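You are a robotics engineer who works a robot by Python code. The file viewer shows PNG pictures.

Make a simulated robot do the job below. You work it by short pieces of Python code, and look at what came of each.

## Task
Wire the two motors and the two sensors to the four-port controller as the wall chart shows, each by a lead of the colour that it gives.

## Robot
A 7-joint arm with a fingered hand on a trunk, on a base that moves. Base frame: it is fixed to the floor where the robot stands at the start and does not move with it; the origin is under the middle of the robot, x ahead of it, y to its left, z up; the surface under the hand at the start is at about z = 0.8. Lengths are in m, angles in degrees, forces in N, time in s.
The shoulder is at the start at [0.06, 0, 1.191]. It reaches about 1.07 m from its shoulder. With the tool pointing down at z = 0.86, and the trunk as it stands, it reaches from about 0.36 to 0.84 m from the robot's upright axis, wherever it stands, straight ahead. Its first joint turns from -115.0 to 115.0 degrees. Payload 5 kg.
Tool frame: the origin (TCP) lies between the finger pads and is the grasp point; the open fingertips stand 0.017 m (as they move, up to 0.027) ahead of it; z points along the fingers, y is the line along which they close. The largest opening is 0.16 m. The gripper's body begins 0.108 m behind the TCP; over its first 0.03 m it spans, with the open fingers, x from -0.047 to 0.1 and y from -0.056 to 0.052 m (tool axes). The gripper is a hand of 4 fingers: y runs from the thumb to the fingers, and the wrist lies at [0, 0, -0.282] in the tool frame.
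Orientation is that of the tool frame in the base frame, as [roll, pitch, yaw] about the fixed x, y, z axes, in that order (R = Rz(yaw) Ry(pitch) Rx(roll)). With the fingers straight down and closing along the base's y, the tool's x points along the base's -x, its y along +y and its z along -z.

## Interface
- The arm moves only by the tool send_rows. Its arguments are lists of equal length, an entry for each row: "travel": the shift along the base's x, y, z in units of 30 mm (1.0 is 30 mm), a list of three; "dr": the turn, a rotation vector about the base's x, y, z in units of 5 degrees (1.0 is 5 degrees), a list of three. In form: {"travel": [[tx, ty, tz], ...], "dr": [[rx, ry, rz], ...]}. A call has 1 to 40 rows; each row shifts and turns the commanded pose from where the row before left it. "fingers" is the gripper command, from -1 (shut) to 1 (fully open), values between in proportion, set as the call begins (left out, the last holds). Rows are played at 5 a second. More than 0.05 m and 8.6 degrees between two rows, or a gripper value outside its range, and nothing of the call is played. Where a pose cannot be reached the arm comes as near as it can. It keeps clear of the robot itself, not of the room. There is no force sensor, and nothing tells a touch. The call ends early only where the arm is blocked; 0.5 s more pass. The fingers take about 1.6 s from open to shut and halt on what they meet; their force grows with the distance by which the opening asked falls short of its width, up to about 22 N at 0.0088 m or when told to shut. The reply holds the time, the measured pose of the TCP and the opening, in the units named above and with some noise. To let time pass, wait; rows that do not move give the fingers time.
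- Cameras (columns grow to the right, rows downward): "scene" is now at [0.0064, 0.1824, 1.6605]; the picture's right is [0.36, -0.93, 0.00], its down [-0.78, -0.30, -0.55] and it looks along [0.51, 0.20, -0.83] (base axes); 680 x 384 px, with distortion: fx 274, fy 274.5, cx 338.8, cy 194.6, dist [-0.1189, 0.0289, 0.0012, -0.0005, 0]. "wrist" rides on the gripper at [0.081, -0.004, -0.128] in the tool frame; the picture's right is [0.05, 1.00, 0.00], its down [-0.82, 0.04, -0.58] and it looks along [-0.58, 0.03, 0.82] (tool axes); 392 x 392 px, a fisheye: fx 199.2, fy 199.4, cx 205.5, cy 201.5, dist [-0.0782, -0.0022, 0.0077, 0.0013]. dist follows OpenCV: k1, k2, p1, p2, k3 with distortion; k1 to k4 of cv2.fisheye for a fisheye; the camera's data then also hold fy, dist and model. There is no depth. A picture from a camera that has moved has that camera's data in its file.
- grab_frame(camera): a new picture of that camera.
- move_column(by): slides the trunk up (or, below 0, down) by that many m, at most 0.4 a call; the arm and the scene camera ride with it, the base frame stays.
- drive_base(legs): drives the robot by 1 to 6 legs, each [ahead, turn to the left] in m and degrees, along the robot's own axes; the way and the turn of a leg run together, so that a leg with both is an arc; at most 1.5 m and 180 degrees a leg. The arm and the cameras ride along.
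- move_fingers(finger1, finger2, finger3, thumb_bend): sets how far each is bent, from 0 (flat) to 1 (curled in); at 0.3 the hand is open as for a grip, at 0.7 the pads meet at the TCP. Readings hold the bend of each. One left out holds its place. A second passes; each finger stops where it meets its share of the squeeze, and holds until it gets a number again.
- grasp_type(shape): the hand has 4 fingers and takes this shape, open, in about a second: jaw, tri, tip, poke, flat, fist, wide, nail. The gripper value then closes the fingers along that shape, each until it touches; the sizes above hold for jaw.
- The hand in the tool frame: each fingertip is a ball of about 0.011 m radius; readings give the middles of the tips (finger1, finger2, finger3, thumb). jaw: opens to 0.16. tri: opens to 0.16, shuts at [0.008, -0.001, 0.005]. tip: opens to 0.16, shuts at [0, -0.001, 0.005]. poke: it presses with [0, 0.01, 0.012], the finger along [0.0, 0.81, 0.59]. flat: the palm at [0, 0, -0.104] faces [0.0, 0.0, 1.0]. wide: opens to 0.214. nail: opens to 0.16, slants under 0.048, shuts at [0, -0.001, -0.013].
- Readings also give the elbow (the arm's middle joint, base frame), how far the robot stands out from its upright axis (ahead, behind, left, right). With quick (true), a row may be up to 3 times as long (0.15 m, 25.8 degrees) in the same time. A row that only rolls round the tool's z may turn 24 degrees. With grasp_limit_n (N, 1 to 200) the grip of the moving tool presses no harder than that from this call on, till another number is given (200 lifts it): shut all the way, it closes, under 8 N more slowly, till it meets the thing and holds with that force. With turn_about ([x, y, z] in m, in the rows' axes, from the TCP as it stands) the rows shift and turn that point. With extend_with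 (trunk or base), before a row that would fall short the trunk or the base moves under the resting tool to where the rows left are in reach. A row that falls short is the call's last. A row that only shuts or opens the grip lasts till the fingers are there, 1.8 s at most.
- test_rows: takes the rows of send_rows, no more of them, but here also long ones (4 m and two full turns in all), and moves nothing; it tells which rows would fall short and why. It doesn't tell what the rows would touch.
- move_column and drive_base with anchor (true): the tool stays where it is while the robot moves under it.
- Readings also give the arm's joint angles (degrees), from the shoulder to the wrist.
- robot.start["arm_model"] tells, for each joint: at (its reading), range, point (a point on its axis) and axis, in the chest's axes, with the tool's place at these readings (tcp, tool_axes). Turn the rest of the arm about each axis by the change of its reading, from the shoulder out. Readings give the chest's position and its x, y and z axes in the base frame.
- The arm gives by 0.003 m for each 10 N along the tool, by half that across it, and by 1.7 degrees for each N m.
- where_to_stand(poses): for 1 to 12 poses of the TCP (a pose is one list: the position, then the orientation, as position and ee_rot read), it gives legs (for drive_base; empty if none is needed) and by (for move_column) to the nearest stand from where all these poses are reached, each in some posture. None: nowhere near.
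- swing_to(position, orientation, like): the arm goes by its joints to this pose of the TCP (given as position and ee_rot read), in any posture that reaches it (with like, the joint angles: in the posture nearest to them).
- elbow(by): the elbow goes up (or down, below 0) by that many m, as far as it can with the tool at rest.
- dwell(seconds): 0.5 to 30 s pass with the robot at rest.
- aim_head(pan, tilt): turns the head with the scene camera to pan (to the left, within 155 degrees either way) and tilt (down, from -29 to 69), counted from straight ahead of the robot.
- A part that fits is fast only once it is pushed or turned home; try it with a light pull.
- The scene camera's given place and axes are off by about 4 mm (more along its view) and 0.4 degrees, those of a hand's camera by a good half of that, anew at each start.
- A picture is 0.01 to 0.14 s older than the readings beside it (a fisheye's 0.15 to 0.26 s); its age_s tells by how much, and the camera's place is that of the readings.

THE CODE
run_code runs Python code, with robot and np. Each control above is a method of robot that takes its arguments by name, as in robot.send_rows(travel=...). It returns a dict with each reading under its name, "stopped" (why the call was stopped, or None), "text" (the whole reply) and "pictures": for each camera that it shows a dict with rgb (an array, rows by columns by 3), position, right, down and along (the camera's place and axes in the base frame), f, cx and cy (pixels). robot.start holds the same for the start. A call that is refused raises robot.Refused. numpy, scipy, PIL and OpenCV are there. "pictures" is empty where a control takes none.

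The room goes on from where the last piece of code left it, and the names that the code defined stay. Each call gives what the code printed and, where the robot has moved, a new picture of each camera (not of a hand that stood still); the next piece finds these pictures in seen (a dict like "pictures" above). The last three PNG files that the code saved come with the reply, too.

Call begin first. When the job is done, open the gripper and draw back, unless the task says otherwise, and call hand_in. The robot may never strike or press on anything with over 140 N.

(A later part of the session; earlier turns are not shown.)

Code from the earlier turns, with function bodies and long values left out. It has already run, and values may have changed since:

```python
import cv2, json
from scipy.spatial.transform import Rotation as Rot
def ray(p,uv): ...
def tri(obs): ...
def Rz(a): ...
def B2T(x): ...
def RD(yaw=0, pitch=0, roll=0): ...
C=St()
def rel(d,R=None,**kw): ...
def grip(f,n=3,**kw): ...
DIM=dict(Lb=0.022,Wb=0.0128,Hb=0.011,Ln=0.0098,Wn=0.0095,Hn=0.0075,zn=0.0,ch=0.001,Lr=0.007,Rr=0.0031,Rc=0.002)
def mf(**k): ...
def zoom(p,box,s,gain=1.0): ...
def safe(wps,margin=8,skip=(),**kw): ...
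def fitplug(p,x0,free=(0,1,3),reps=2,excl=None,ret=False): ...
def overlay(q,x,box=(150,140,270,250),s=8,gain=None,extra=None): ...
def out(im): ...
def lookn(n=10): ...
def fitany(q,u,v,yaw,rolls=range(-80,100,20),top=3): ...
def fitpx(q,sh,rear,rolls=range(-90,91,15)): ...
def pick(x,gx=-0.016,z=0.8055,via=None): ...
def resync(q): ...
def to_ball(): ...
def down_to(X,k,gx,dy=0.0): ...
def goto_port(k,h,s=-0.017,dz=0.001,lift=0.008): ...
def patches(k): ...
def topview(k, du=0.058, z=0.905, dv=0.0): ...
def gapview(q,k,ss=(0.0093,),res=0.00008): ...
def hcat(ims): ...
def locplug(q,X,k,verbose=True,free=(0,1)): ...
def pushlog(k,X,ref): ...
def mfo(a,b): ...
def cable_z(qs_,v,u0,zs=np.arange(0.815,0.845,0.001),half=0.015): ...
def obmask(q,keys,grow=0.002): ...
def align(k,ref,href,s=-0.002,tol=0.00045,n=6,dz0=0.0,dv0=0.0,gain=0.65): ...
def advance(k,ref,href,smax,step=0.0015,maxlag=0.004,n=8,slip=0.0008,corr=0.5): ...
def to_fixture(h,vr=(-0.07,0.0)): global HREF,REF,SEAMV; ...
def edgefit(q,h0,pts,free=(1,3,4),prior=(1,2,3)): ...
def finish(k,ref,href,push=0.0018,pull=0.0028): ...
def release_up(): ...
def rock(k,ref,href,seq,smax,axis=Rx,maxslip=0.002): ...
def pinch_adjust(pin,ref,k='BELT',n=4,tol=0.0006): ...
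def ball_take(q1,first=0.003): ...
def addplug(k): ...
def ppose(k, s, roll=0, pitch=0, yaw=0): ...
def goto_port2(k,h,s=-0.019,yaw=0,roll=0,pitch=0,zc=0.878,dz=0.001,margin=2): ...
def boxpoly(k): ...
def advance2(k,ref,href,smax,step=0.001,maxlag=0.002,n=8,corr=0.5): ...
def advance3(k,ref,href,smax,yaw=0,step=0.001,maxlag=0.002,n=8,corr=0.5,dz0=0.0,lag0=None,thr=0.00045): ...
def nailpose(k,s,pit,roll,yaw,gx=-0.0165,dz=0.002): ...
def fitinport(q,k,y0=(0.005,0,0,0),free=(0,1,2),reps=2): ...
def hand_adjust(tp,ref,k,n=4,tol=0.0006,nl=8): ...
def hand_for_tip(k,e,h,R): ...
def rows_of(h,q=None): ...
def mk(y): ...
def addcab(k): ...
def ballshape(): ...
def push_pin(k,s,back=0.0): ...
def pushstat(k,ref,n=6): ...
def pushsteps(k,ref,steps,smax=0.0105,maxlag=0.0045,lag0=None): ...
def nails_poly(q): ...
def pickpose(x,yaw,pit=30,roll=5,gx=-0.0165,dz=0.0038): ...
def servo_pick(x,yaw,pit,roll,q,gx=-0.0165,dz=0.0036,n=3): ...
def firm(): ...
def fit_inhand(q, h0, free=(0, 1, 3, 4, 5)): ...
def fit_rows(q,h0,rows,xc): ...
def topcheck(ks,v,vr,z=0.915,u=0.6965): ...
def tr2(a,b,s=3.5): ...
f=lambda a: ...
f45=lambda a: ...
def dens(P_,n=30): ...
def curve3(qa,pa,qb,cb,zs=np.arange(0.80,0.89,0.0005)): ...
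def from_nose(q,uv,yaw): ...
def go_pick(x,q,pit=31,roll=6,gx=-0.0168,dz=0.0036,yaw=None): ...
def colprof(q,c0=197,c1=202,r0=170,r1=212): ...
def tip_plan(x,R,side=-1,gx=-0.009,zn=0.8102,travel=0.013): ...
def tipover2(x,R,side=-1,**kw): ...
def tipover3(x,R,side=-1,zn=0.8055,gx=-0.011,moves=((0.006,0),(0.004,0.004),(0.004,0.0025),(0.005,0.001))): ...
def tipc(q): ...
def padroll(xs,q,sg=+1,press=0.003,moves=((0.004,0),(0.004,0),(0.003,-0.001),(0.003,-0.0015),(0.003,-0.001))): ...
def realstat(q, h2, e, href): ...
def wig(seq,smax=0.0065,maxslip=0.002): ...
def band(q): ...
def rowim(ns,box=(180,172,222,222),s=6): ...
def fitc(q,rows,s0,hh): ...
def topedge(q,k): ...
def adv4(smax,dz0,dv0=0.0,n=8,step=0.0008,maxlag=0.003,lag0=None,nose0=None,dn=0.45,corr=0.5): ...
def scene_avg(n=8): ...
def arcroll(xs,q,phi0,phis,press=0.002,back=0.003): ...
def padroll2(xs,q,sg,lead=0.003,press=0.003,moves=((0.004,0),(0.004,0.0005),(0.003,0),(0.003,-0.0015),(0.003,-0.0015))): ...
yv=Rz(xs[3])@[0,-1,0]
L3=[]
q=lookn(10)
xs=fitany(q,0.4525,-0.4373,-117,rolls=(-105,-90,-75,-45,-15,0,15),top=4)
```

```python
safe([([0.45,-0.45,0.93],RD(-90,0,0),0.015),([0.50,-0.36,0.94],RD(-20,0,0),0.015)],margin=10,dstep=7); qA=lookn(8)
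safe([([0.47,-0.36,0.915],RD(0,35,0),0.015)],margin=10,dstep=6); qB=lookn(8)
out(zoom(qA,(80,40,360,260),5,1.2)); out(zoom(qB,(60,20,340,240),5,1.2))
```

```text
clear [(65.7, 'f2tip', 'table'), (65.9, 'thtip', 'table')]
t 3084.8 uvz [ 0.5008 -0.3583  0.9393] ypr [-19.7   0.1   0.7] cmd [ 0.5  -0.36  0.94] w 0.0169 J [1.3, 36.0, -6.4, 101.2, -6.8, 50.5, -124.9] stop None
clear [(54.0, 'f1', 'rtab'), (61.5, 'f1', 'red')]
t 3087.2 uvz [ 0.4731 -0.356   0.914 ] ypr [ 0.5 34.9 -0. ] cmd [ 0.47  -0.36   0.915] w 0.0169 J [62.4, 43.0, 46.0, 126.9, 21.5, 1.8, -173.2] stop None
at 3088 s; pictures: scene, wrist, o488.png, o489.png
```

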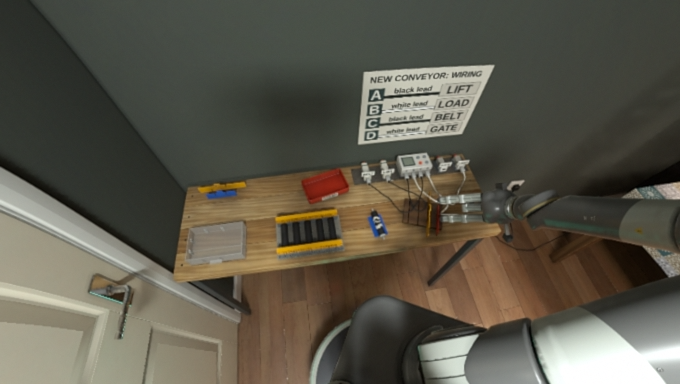

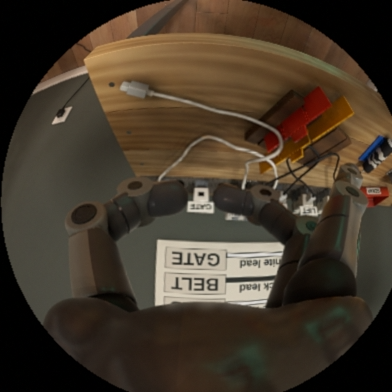

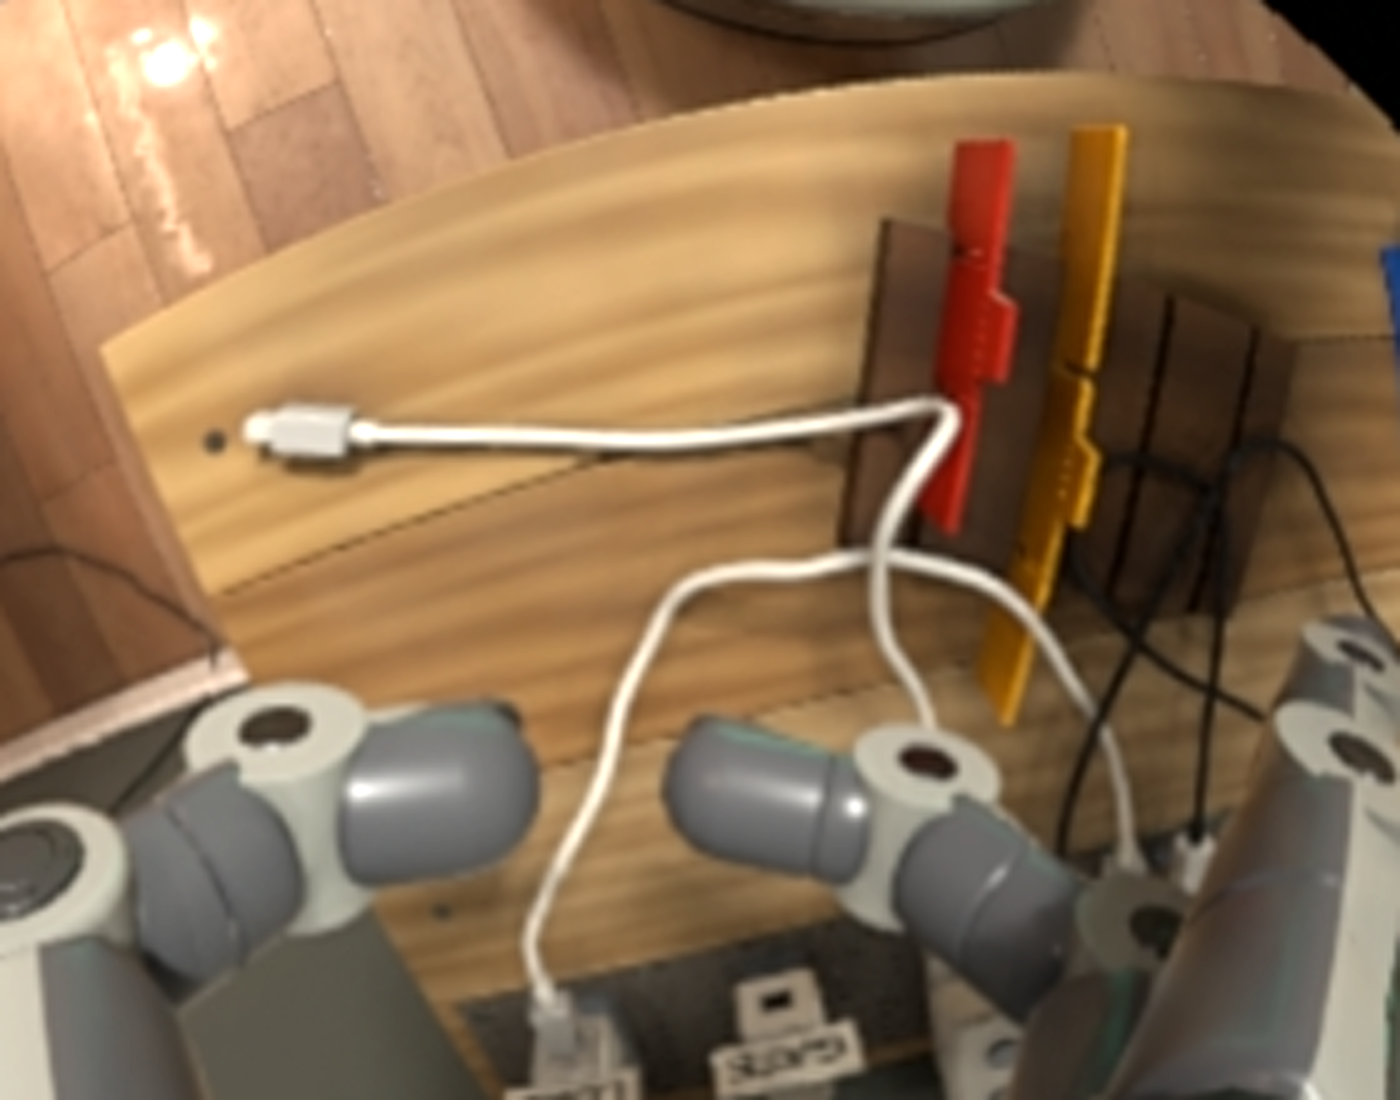

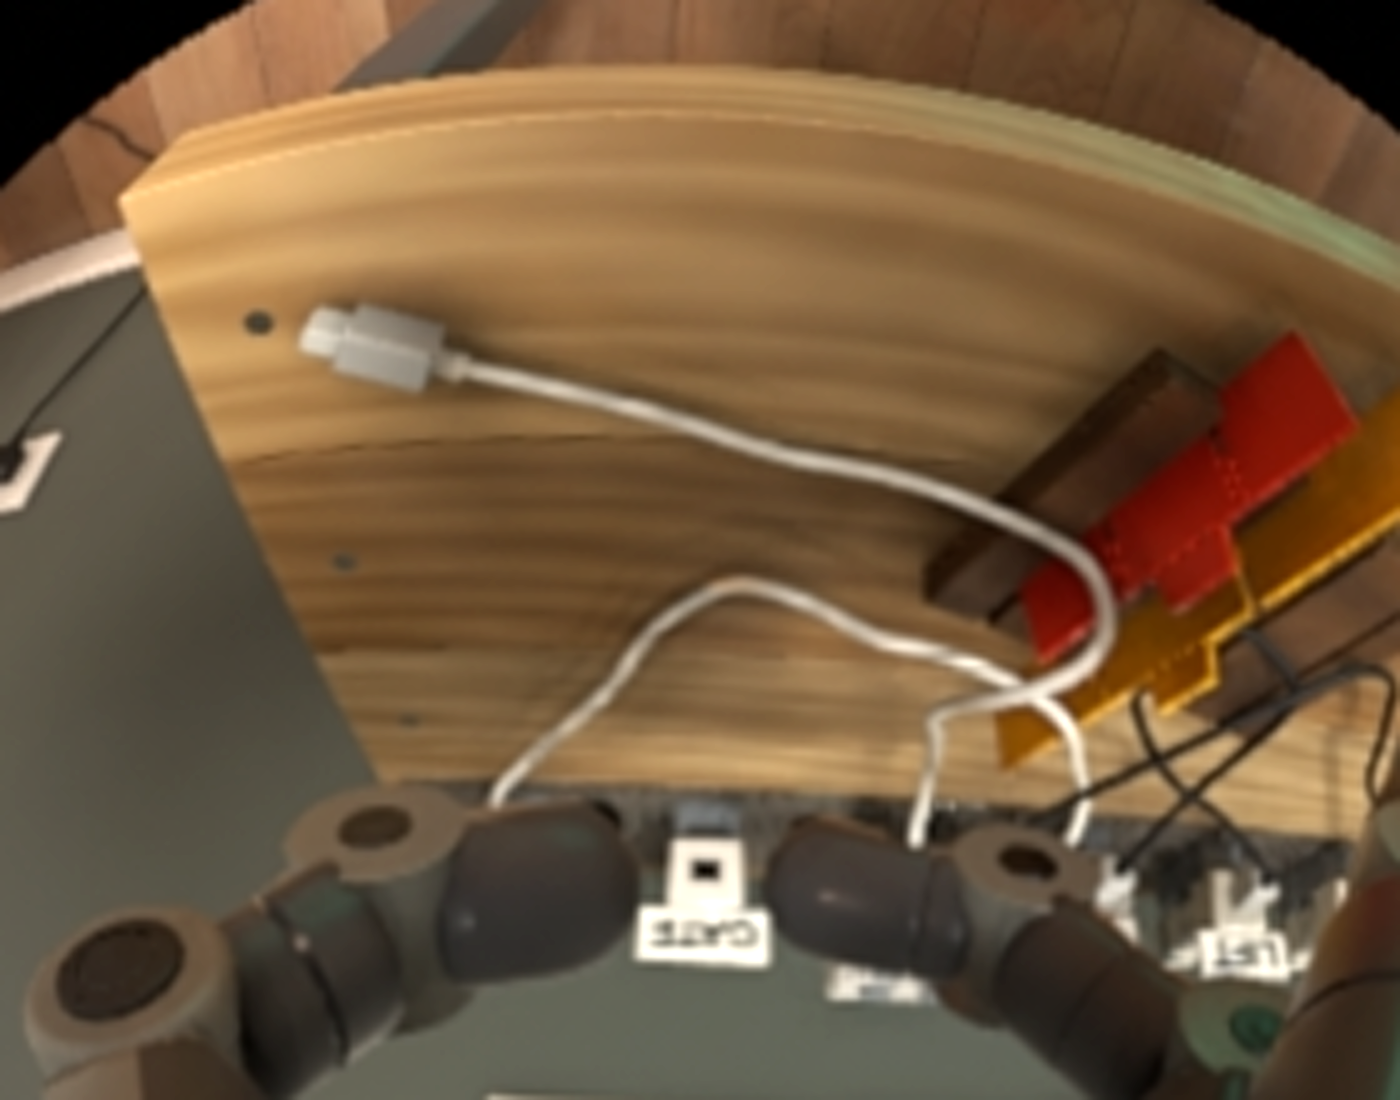

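```python
PA=np.array([(365,433),(500,436),(650,442),(800,428),(880,413),(930,405),(953,415),(935,450),(900,497),(880,550),(879,610),(890,655),(918,695),(930,725)])/5+[80,40]-0.5
PB=np.array([(455,366),(600,401),(700,428),(780,456),(880,474),(970,503),(1050,540),(1095,580),(1107,620),(1090,665),(1040,690),(985,703),(936,718),(932,760),(917,845)])/5+[60,20]-0.5
from scipy.interpolate import splprep,splev,BSpline
def dense(P,n=400):
    d=np.r_[0,np.cumsum(np.linalg.norm(np.diff(P,axis=0),axis=1))]; from scipy.interpolate import CubicSpline
    return CubicSpline(d,P)(np.linspace(0,d[-1],n))
DA,DB=dense(PA),dense(PB)
ra,rb=ray(qA,DA),ray(qB,DB); b=qB['position']-qA['position']
n=np.cross(ra[:,None],rb[None]); dist=np.abs(n@b)/np.linalg.norm(n,axis=2)
Cc=np.full(dist.shape,1e9); Cc[0,0]=0; bp=np.zeros(dist.shape,int)
for i in range(400):
    for j in range(400):
        if i==j==0: continue
        c=[Cc[i-1,j-1] if i and j else 1e9,Cc[i-1,j]+3e-4 if i else 1e9,Cc[i,j-1]+3e-4 if j else 1e9]; m=int(np.argmin(c)); Cc[i,j]=c[m]+dist[i,j]; bp[i,j]=m
j=int(np.argmin(Cc[-1,300:]))+300; i=399; M=[]
while i or j: M.append((i,j)); m=bp[i,j]; i-=m!=2; j-=m!=1
X=np.array([B2T(tri([(qA,DA[i]),(qB,DB[j])])[0]) for i,j in M[::20]]); print(np.round(X*1e3))
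```

```text
[[ 561. -294.  868.]
 [ 557. -295.  853.]
 [ 545. -299.  853.]
 [ 533. -299.  850.]
 [ 518. -297.  857.]
 [ 506. -292.  862.]
 [ 498. -285.  863.]
 [ 493. -275.  858.]
 [ 493. -269.  843.]
 [ 493. -273.  831.]
 [ 495. -281.  820.]
 [ 498. -292.  813.]
 [ 498. -303.  808.]
 [ 497. -316.  806.]
 [ 495. -328.  806.]
 [ 492. -341.  808.]
 [ 489. -352.  806.]
 [ 485. -364.  805.]
 [ 480. -375.  805.]
 [ 475. -386.  808.]
 [ 470. -397.  809.]
 [ 466. -408.  809.]]
at 3088 s; pictures: none, as the robot has not moved
```

```python
Xc=np.vstack([[0.678,-0.279,0.836],[0.648,-0.279,0.836],[0.61,-0.283,0.838],[0.575,-0.29,0.844],X[3:-1],[0.4655,-0.410,0.8065],[0.4523,-0.4369,0.8065]])
def transport(Xc,s=2e-5):
    tck,u=splprep(Xc.T,s=s); T_=np.array(splev(np.linspace(0,1,500),tck,der=1)).T; T_/=np.linalg.norm(T_,axis=1)[:,None]
    up=np.array([0,0,1.]); up-=T_[0]*(up@T_[0]); up/=np.linalg.norm(up); o=[]
    for a,b in zip(T_[:-1],T_[1:]):
        up=Rot.from_rotvec(np.cross(a,b)).apply(up)
    t=T_[-1]; y=np.cross([0,0,1],t); y/=np.linalg.norm(y); z=np.cross(t,y)
    P_=np.array(splev(np.linspace(0,1,500),tck)).T
    return np.degrees(np.arctan2(-(up@y),up@z)),np.linalg.norm(np.diff(P_,axis=0),axis=1).sum()
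for s in (5e-6,2e-5,6e-5): print(transport(Xc,s))
```

```text
(np.float64(-178.19808987471055), np.float64(0.4144885384328967))
(np.float64(177.03041343551288), np.float64(0.4113634763776425))
(np.float64(174.35392621018192), np.float64(0.40969002839110435))
at 3088 s; pictures: none, as the robot has not moved
```

```python
safe([([0.50,-0.36,0.94],RD(-20,0,0),0.015)],margin=10,dstep=5)
mf(finger3=1.0)
for i in range(8):
    C.last=robot.dwell(seconds=2.5)
    if C.last['fingertips'][2][1]<0.0: break
mf(finger1=0.0)
print(C.last['bend'],C.last['fingertips'])
xs=np.array([0.4523,-0.4369,0.8065,-116.3,0,-90])
R=RD(-60,18,-22); t=np.array(C.last['fingertips']); c0=np.r_[xs[:2],0.823]+Rz(xs[3])@[-0.0115,-0.02,0]; p=c0-R@t[0]
safe([([0.45,-0.45,0.96],RD(-40,8,-10),0.015),(p+[0,0,0.07],R,0.015),(p+[0,0,0.025],R,0.01)],margin=8,dstep=6)
q=lookn(6); print(np.round((tipc(q)-c0)*1e3,1),C.last['fingertips'])
out(overlay(q,xs,box=(300,110,392,220),s=9))
```

```text
clear [(58.5, 'f1', 'rtab'), (68.5, 'f1', 'red')]
t 3089.9 uvz [ 0.5022 -0.3555  0.9401] ypr [-19.8   0.1   0.6] cmd [ 0.5  -0.36  0.94] w 0.0169 J [3.9, 35.8, -2.9, 101.2, -9.9, 50.3, -122.1] stop None
{'finger3': 1.0} w 0.1319 bend [0.02, 0.71, 0.13, 0.56] tips [[0.0301, 0.1218, -0.0131], [0.0007, 0.018, -0.0115], [-0.0302, 0.1121, -0.0052], [-0.0005, -0.0217, -0.0137]] 
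{'finger1': 0.0} w 0.1291 bend [0.05, 0.71, 0.81, 0.53] tips [[0.0297, 0.12, -0.0101], [0.0007, 0.018, -0.0115], [-0.0296, -0.0161, -0.0071], [-0.0005, -0.0217, -0.0137]] 
[0.05, 0.71, 0.81, 0.53] [[0.0297, 0.12, -0.0101], [0.0007, 0.018, -0.0115], [-0.0296, -0.0161, -0.0071], [-0.0005, -0.0217, -0.0137]]
clear [(38.0, 'f1', 'table'), (83.8, 'f2', 'table')]
t 3106.9 uvz [ 0.3587 -0.4971  0.8926] ypr [-59.4  17.8 -21.2] cmd [ 0.3587 -0.5006  0.8926] w 0.133 J [-13.6, 43.8, -33.9, 114.0, -14.0, 19.4, -70.2] stop None
[ 3.7  8.4 29.2] [[0.03, 0.1237, -0.0146], [0.0007, 0.018, -0.0115], [-0.0302, -0.0222, -0.022], [-0.0005, -0.0217, -0.0137]]
at 3107 s; pictures: scene, wrist, o490.png
```

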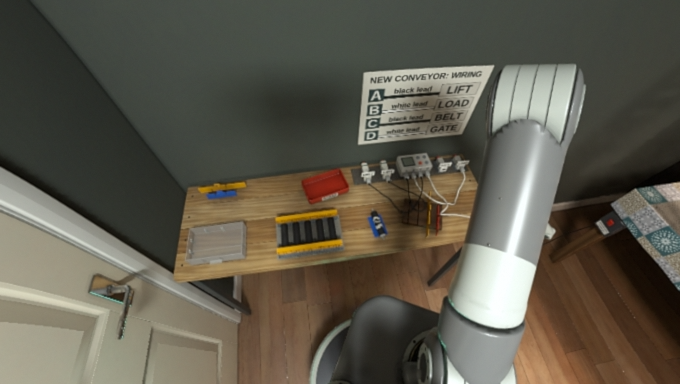

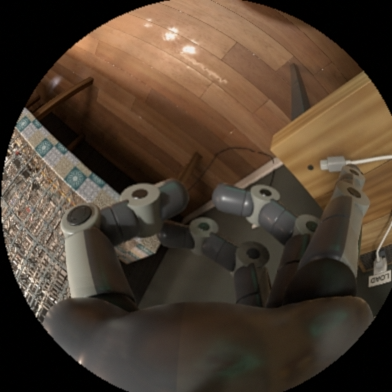

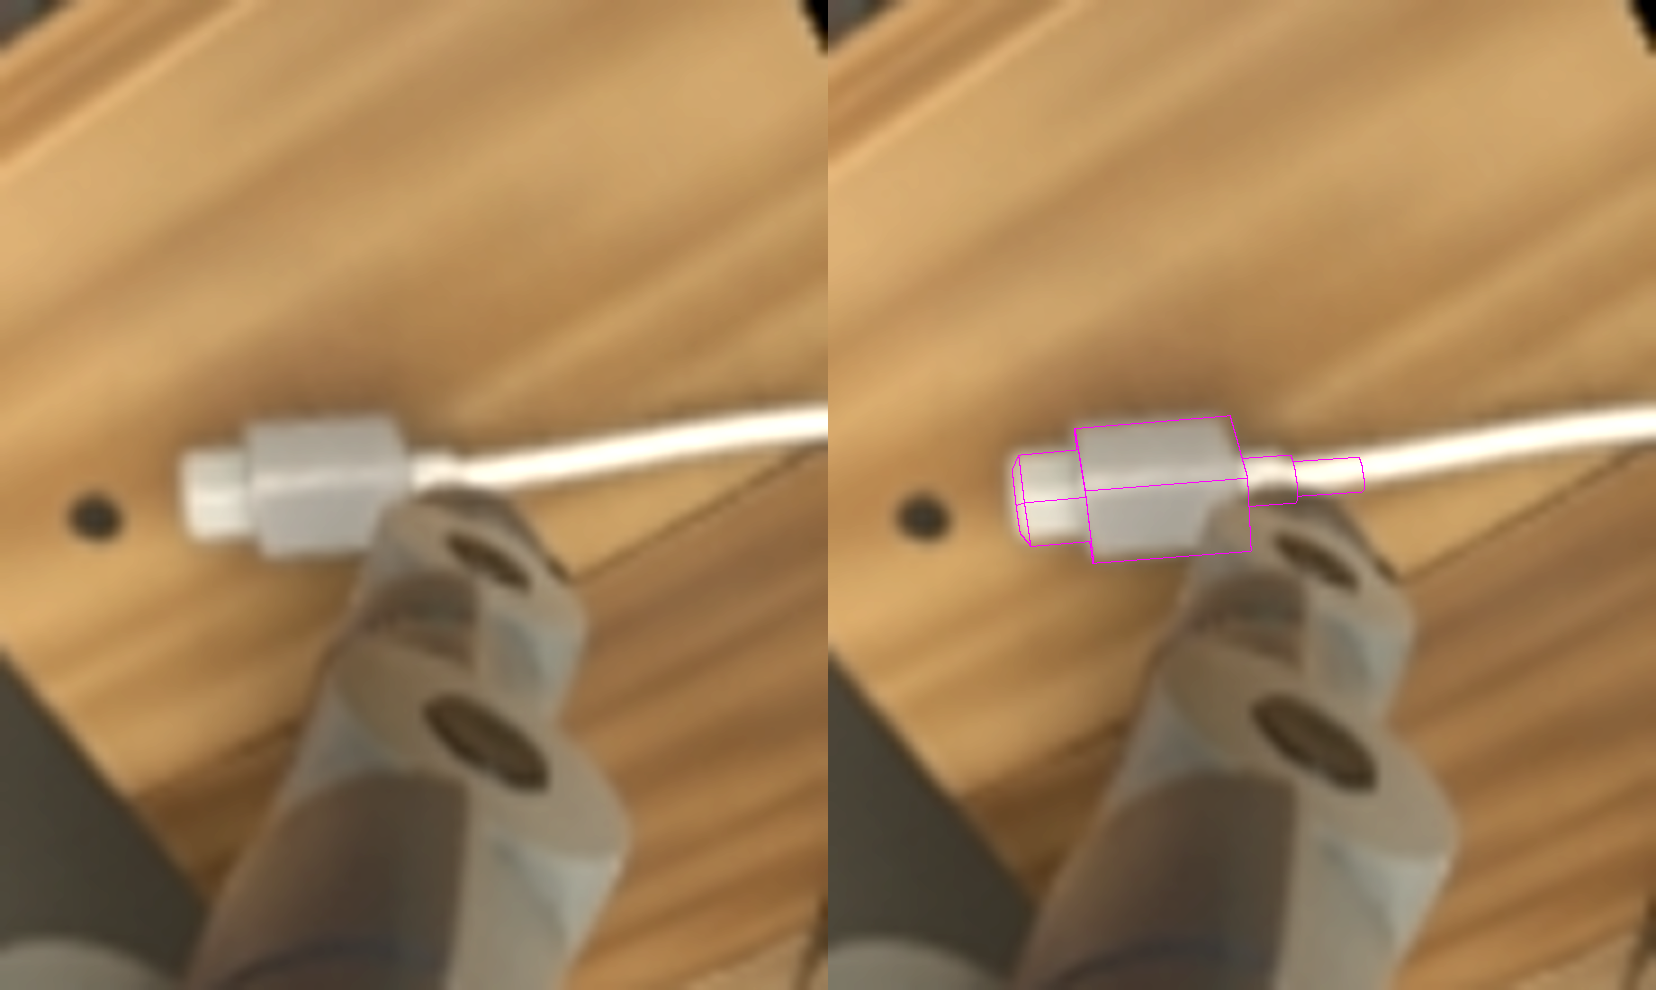

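```python
R=RD(-15,18,-22); t=np.array(C.last['fingertips']); p=c0-R@t[0]
safe([(p+[0,0,0.025],R,0.012)],margin=8,dstep=6); q=lookn(4)
yv=Rz(xs[3])@[0,1,0]; cc=np.r_[xs[:2],0.8002]+Rz(xs[3])@[-0.0115,0.0054,0]
Pw=lambda y,z: cc+yv*y*1e-3+[0,0,z*1e-3]
rel(Pw(-25,25)-tipc(q),step=0.004,verbose=False); q=lookn(4)
rel(Pw(-24,13)-tipc(q),step=0.003,verbose=False); q=lookn(4)
rel(Pw(-22,12.5)-tipc(q),step=0.003,verbose=False); L3=[lookn(4)]; last=(-22,12.5)
def yz(q): return np.round((tipc(q)-cc)@np.c_[yv,[0,0,1]]*1e3,1)
print(yz(L3[-1]))
for w in ((-19.5,13),(-17,15),(-14.5,17.3),(-12,19.3)):
    rel(Pw(*w)-Pw(*last),step=0.002,verbose=False); last=w; L3.append(lookn(4)); print(w,yz(L3[-1]),C.last['fingertips'][0])
out(hcat([zoom(k_,(322,145,376,215),7,1.2) for k_ in L3]))
```

```text
clear [(38.0, 'f1', 'table'), (81.5, 'f2', 'table')]
t 3109.5 uvz [ 0.4419 -0.535   0.8893] ypr [-14.4  17.9 -21.6] cmd [ 0.4413 -0.5387  0.8901] w 0.133 J [12.6, 40.6, -8.4, 110.1, -31.5, 3.7, -97.6] stop None
[-21.9  12.3]
(-19.5, 13) [-20.   12.6] [0.03, 0.1237, -0.0146]
(-17, 15) [-17.6  14.5] [0.03, 0.1237, -0.0146]
(-14.5, 17.3) [-15.3  16.9] [0.03, 0.1237, -0.0146]
(-12, 19.3) [-11.1  19.5] [0.03, 0.1237, -0.0146]
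at 3121 s; pictures: scene, wrist, o491.png
```

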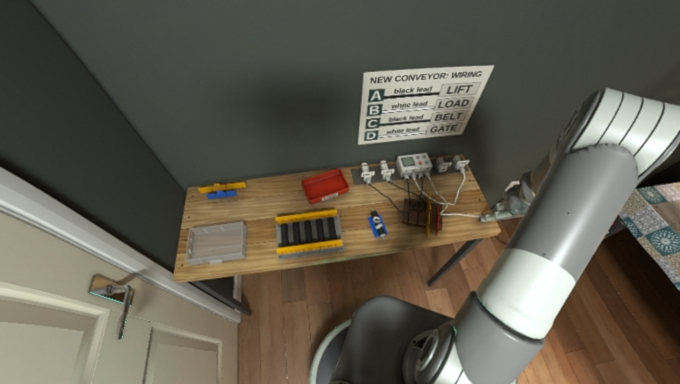

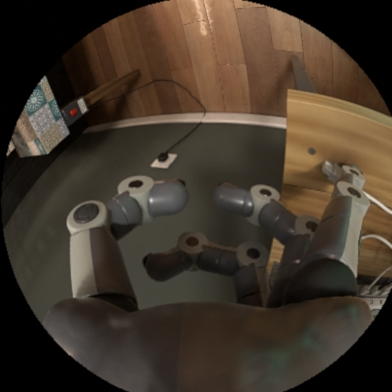

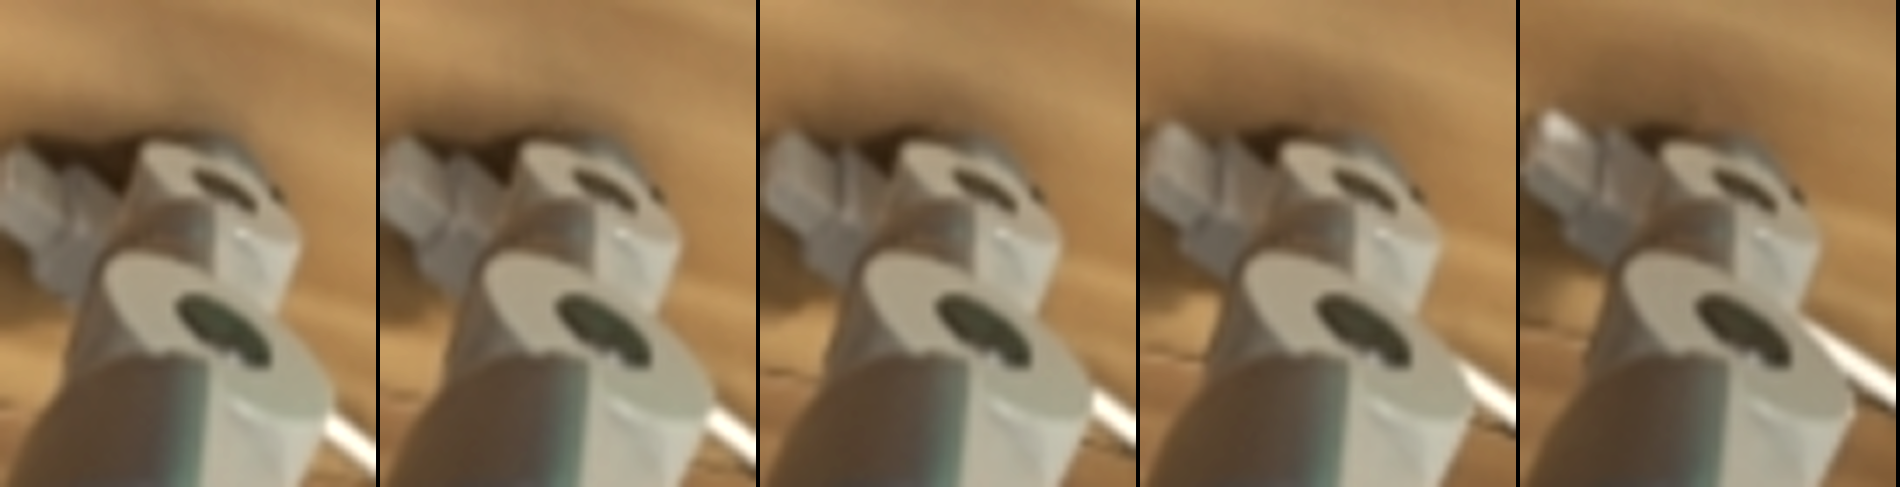

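```python
def maskf1(q):
    m=np.zeros((392,392),np.uint8); cv2.fillPoly(m,[np.array([[341,163],[352,161],[364,170],[392,200],[392,260],[325,260],[330,200],[335,181]],np.int32)],1); return m>0
def fitroll(q,x0,rolls):
    res=[]
    for r in rolls:
        z=0.8002+abs(np.sin(np.radians(r)))*DIM['Wb']/2+abs(np.cos(np.radians(r)))*DIM['Hb']/2
        x,rms,fv=fitplug(q,[x0[0],x0[1],z,x0[3],0,r],free=(0,1),excl=maskf1(q)); res.append((round(rms,1),x))
    res.sort(key=lambda a:a[0]); print([(a,x[5],np.round(x[:2]*1e3,1).tolist()) for a,x in res[:3]]); return res[0][1]
ims=[]
for qq in (L3[0],L3[2],L3[4]):
    x_=fitroll(qq,xs+[0.002,-0.001,0,0,0,0],(-90,-105,-120,-135,-150)); ims.append(overlay(qq,x_,box=(312,150,352,195),s=14))
out(np.vstack(ims))
```

```text
[(np.float64(5.2), np.float64(-90.0), [453.4, -437.1]), (np.float64(6.3), np.float64(-105.0), [452.4, -437.5]), (np.float64(7.0), np.float64(-150.0), [452.7, -437.2])]
[(np.float64(5.3), np.float64(-90.0), [455.6, -438.3]), (np.float64(5.7), np.float64(-105.0), [454.7, -438.5]), (np.float64(6.6), np.float64(-120.0), [454.3, -438.7])]
[(np.float64(6.6), np.float64(-135.0), [461.3, -432.3]), (np.float64(6.7), np.float64(-150.0), [461.4, -433.6]), (np.float64(6.9), np.float64(-105.0), [461.5, -439.2])]
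at 3121 s; pictures: o492.png
```

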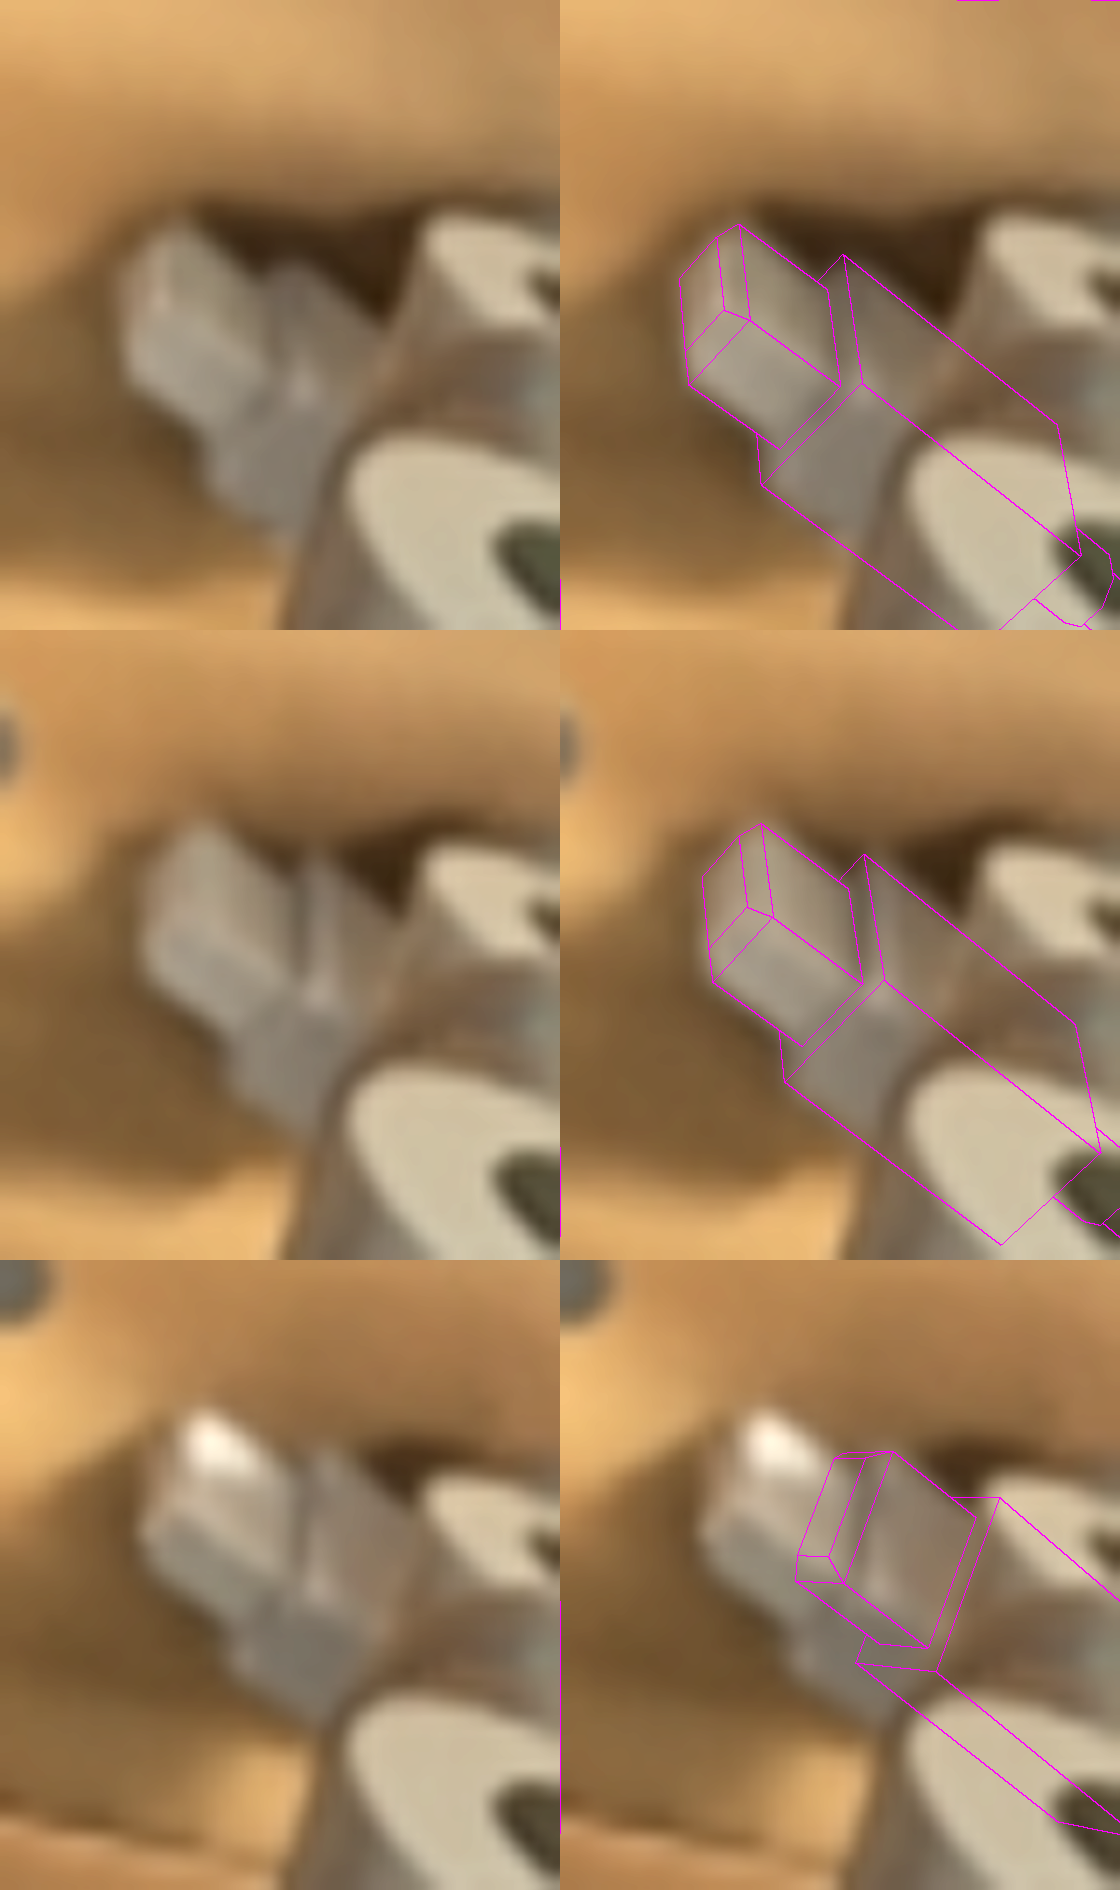

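```python
L4=[]
for w in ((-9.5,20.8),(-7,21.5),(-4.5,21.5),(-2,21.5),(1,21.2)):
    rel(Pw(*w)-Pw(*last),step=0.002,verbose=False); last=w; L4.append(lookn(4)); print(w,yz(L4[-1]),C.last['fingertips'][0])
out(hcat([zoom(k_,(312,145,352,195),9,1.3) for k_ in L4]))
```

```text
(-9.5, 20.8) [-10.4  19.9] [0.03, 0.1237, -0.0146]
(-7, 21.5) [-8.  22.1] [0.03, 0.1237, -0.0146]
(-4.5, 21.5) [-4.4 23.2] [0.03, 0.1237, -0.0146]
(-2, 21.5) [-2.4 22.4] [0.03, 0.1237, -0.0146]
(1, 21.2) [ 0.2 21.2] [0.03, 0.1237, -0.0146]
at 3127 s; pictures: scene, wrist, o493.png
```

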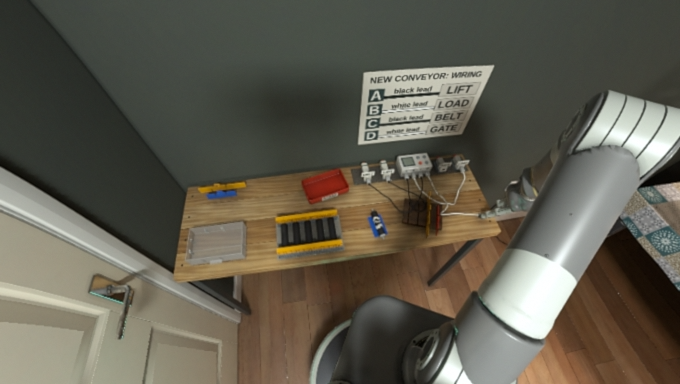

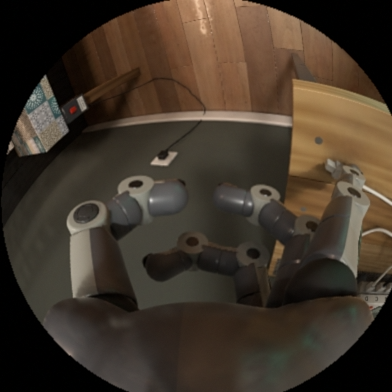

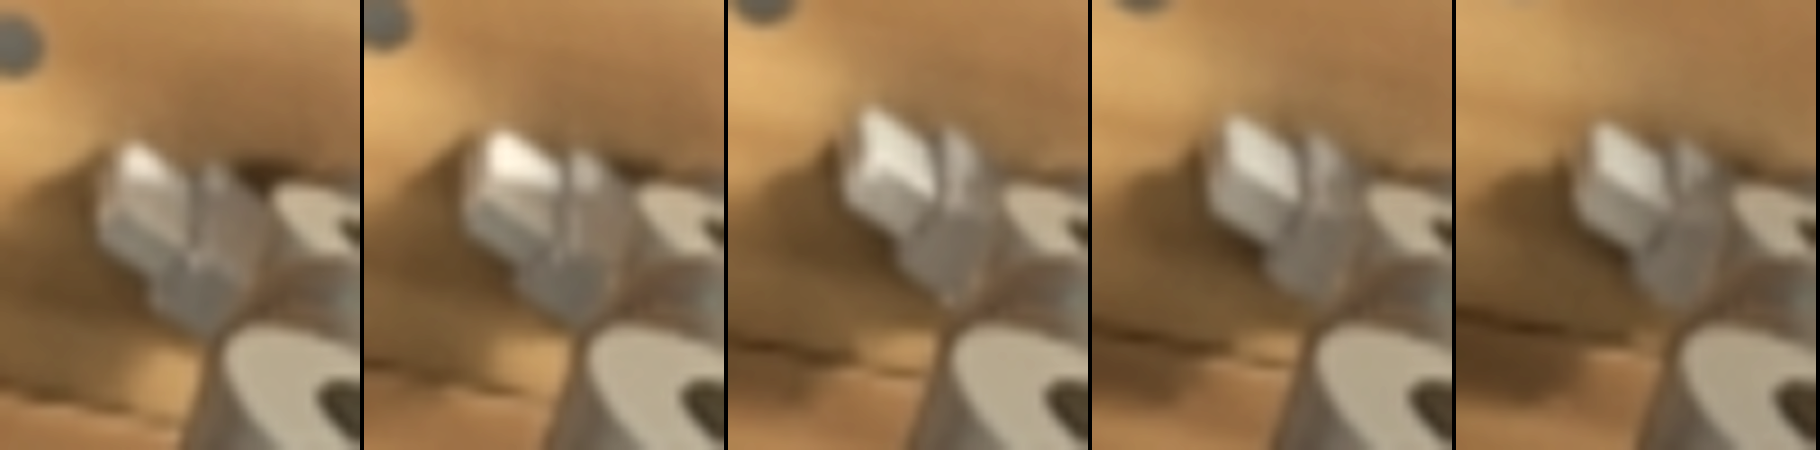

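```python
rel([0,0,0.022],step=0.003,verbose=False); q=lookn(6)
xs=fitany(q,0.465,-0.442,-114,rolls=(-105,-90),top=2)
R=RD(8,18,-22); t=np.array(C.last['fingertips']); c0=np.r_[xs[:2],0.823]+Rz(xs[3])@[-0.0115,0.004,0]; p=c0-R@t[0]
safe([(p+[0,0,0.025],R,0.012)],margin=8,dstep=4); q=lookn(6)
xs=fitany(q,xs[0],xs[1],xs[3],rolls=(-105,-90),top=2)
out(overlay(q,xs,box=(300,110,392,220),s=9))
```

```text
11.9 [   0.4701   -0.4428    0.8065 -107.9322    0.      -90.    ]
13.1 [   0.4698   -0.4427    0.8077 -109.2087    0.     -105.    ]
clear [(32.9, 'f1', 'table'), (78.4, 'f2', 'table')]
t 3131.6 uvz [ 0.5269 -0.539   0.8894] ypr [  8.5  17.9 -21.7] cmd [ 0.5264 -0.5438  0.8901] w 0.1331 J [31.3, 46.8, 16.8, 98.8, -42.4, 11.9, -120.0] stop None
7.7 [   0.4701   -0.4424    0.8065 -108.6757    0.      -90.    ]
11.3 [   0.4694   -0.4425    0.8077 -109.0308    0.     -105.    ]
at 3132 s; pictures: scene, wrist, o494.png
```

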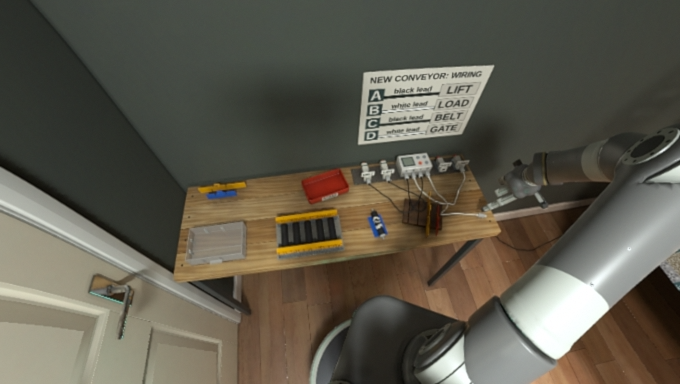

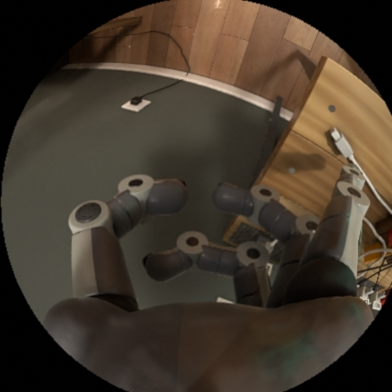

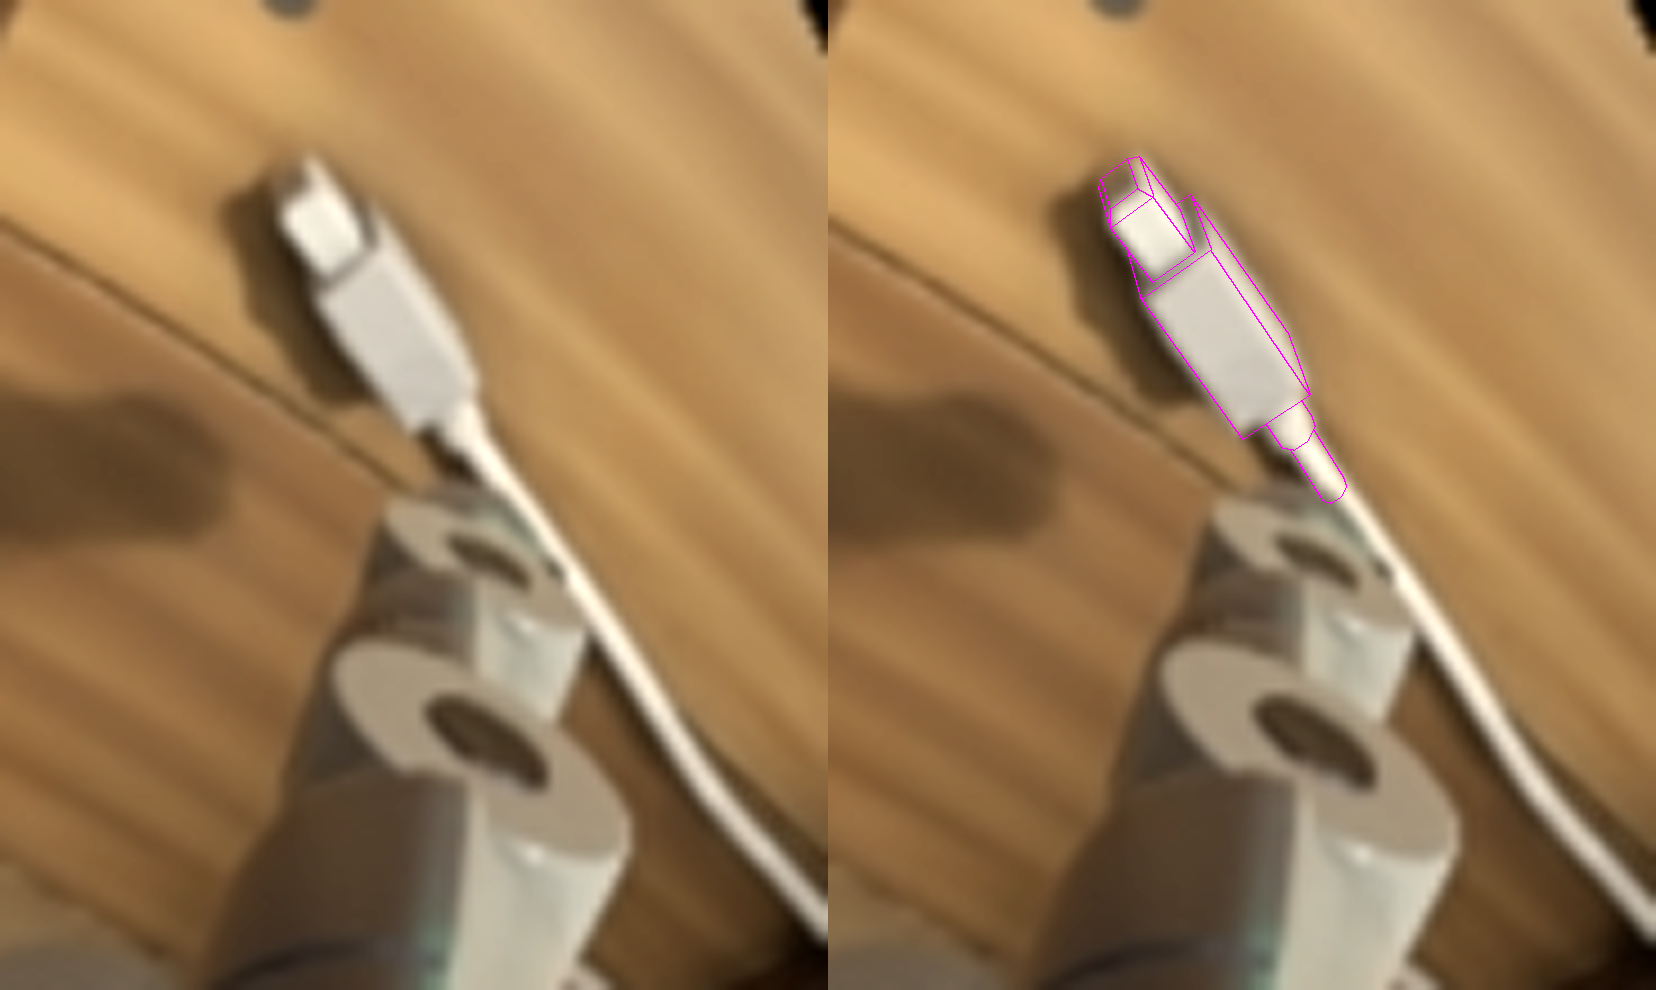

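```python
yv=Rz(xs[3])@[0,1,0]; cc=np.r_[xs[:2],0.8002]+Rz(xs[3])@[-0.011,0.0054,0]
Pw=lambda y,z: cc+yv*y*1e-3+[0,0,z*1e-3]
rel(Pw(-2,36)-tipc(q),step=0.004,verbose=False); q=lookn(4)
rel(Pw(-2,26)-tipc(q),step=0.003,verbose=False); q=lookn(4); print(yz(q))
rel(Pw(-2,19.5)-tipc(q),step=0.002,verbose=False); L3=[lookn(4)]; last=(-2,19.5); print(yz(L3[-1]))
for w in ((1.5,19.8),(5,19.8),(8.5,19.5)):
    rel(Pw(*w)-Pw(*last),step=0.002,verbose=False); last=w; L3.append(lookn(4)); print(w,yz(L3[-1]),C.last['fingertips'][0])
out(hcat([zoom(k_,(325,135,370,190),9,1.3) for k_ in L3]))
```

```text
[-1.6 26.5]
[-2.5 22.3]
(1.5, 19.8) [-2.5 21.9] [0.031, 0.1252, -0.0153]
(5, 19.8) [ 1.1 22. ] [0.031, 0.1252, -0.0153]
(8.5, 19.5) [ 4.  22.2] [0.0295, 0.1271, -0.0168]
at 3141 s; pictures: scene, wrist, o495.png
```

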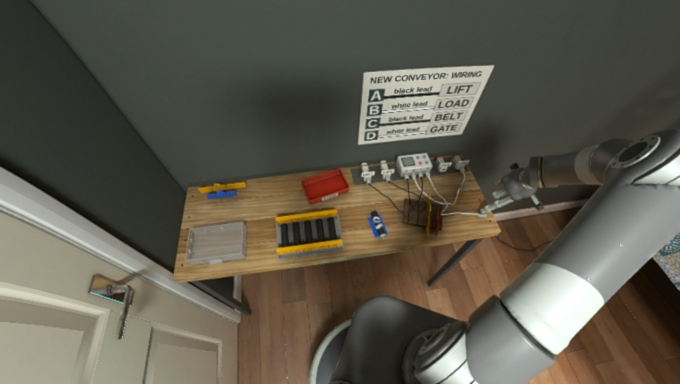

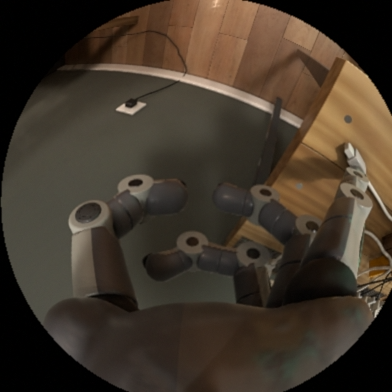

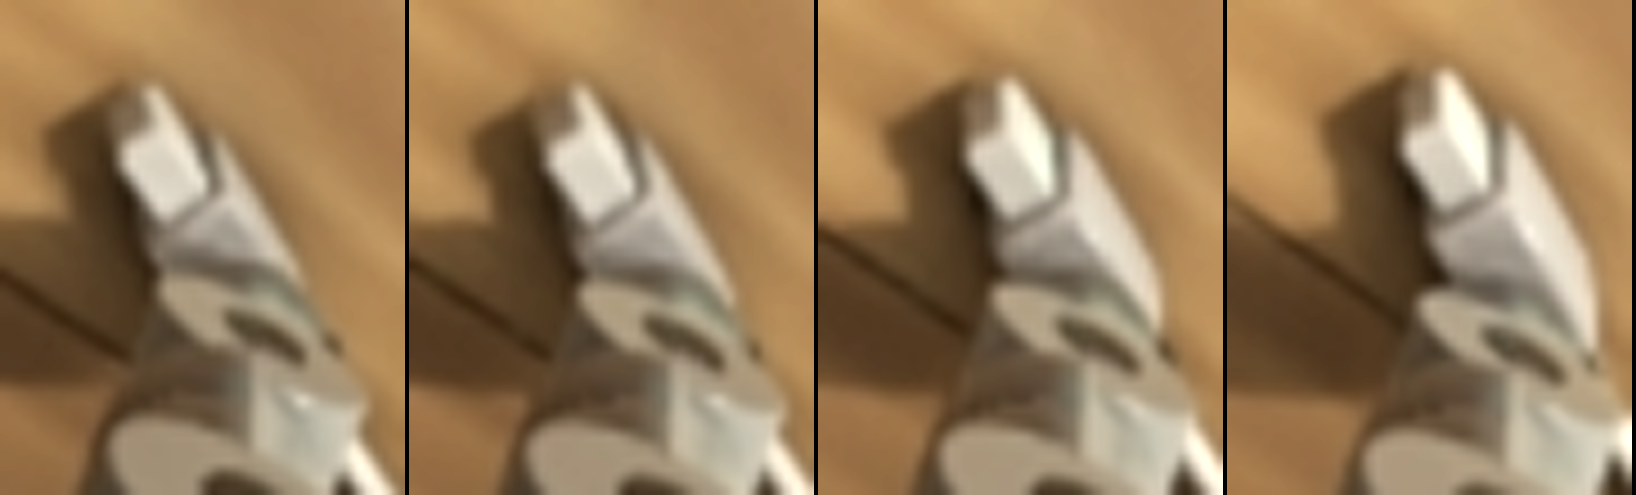

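```python
L4=[]
for w in ((11,19.5),(13.5,19.3),(16,19.0),(18.5,18.3)):
    rel(Pw(*w)-Pw(*last),step=0.002,verbose=False); last=w; L4.append(lookn(4)); print(w,yz(L4[-1]),C.last['fingertips'][0])
out(hcat([zoom(k_,(328,132,378,192),9,1.3) for k_ in L4]))
```

```text
(11, 19.5) [ 4.4 23.6] [0.0302, 0.1304, -0.0201]
(13.5, 19.3) [ 9.4 20.7] [0.03, 0.1271, -0.0167]
(16, 19.0) [13.3 19.2] [0.03, 0.1254, -0.0153]
(18.5, 18.3) [16.5 18.4] [0.03, 0.1254, -0.0153]
at 3148 s; pictures: scene, wrist, o496.png
```

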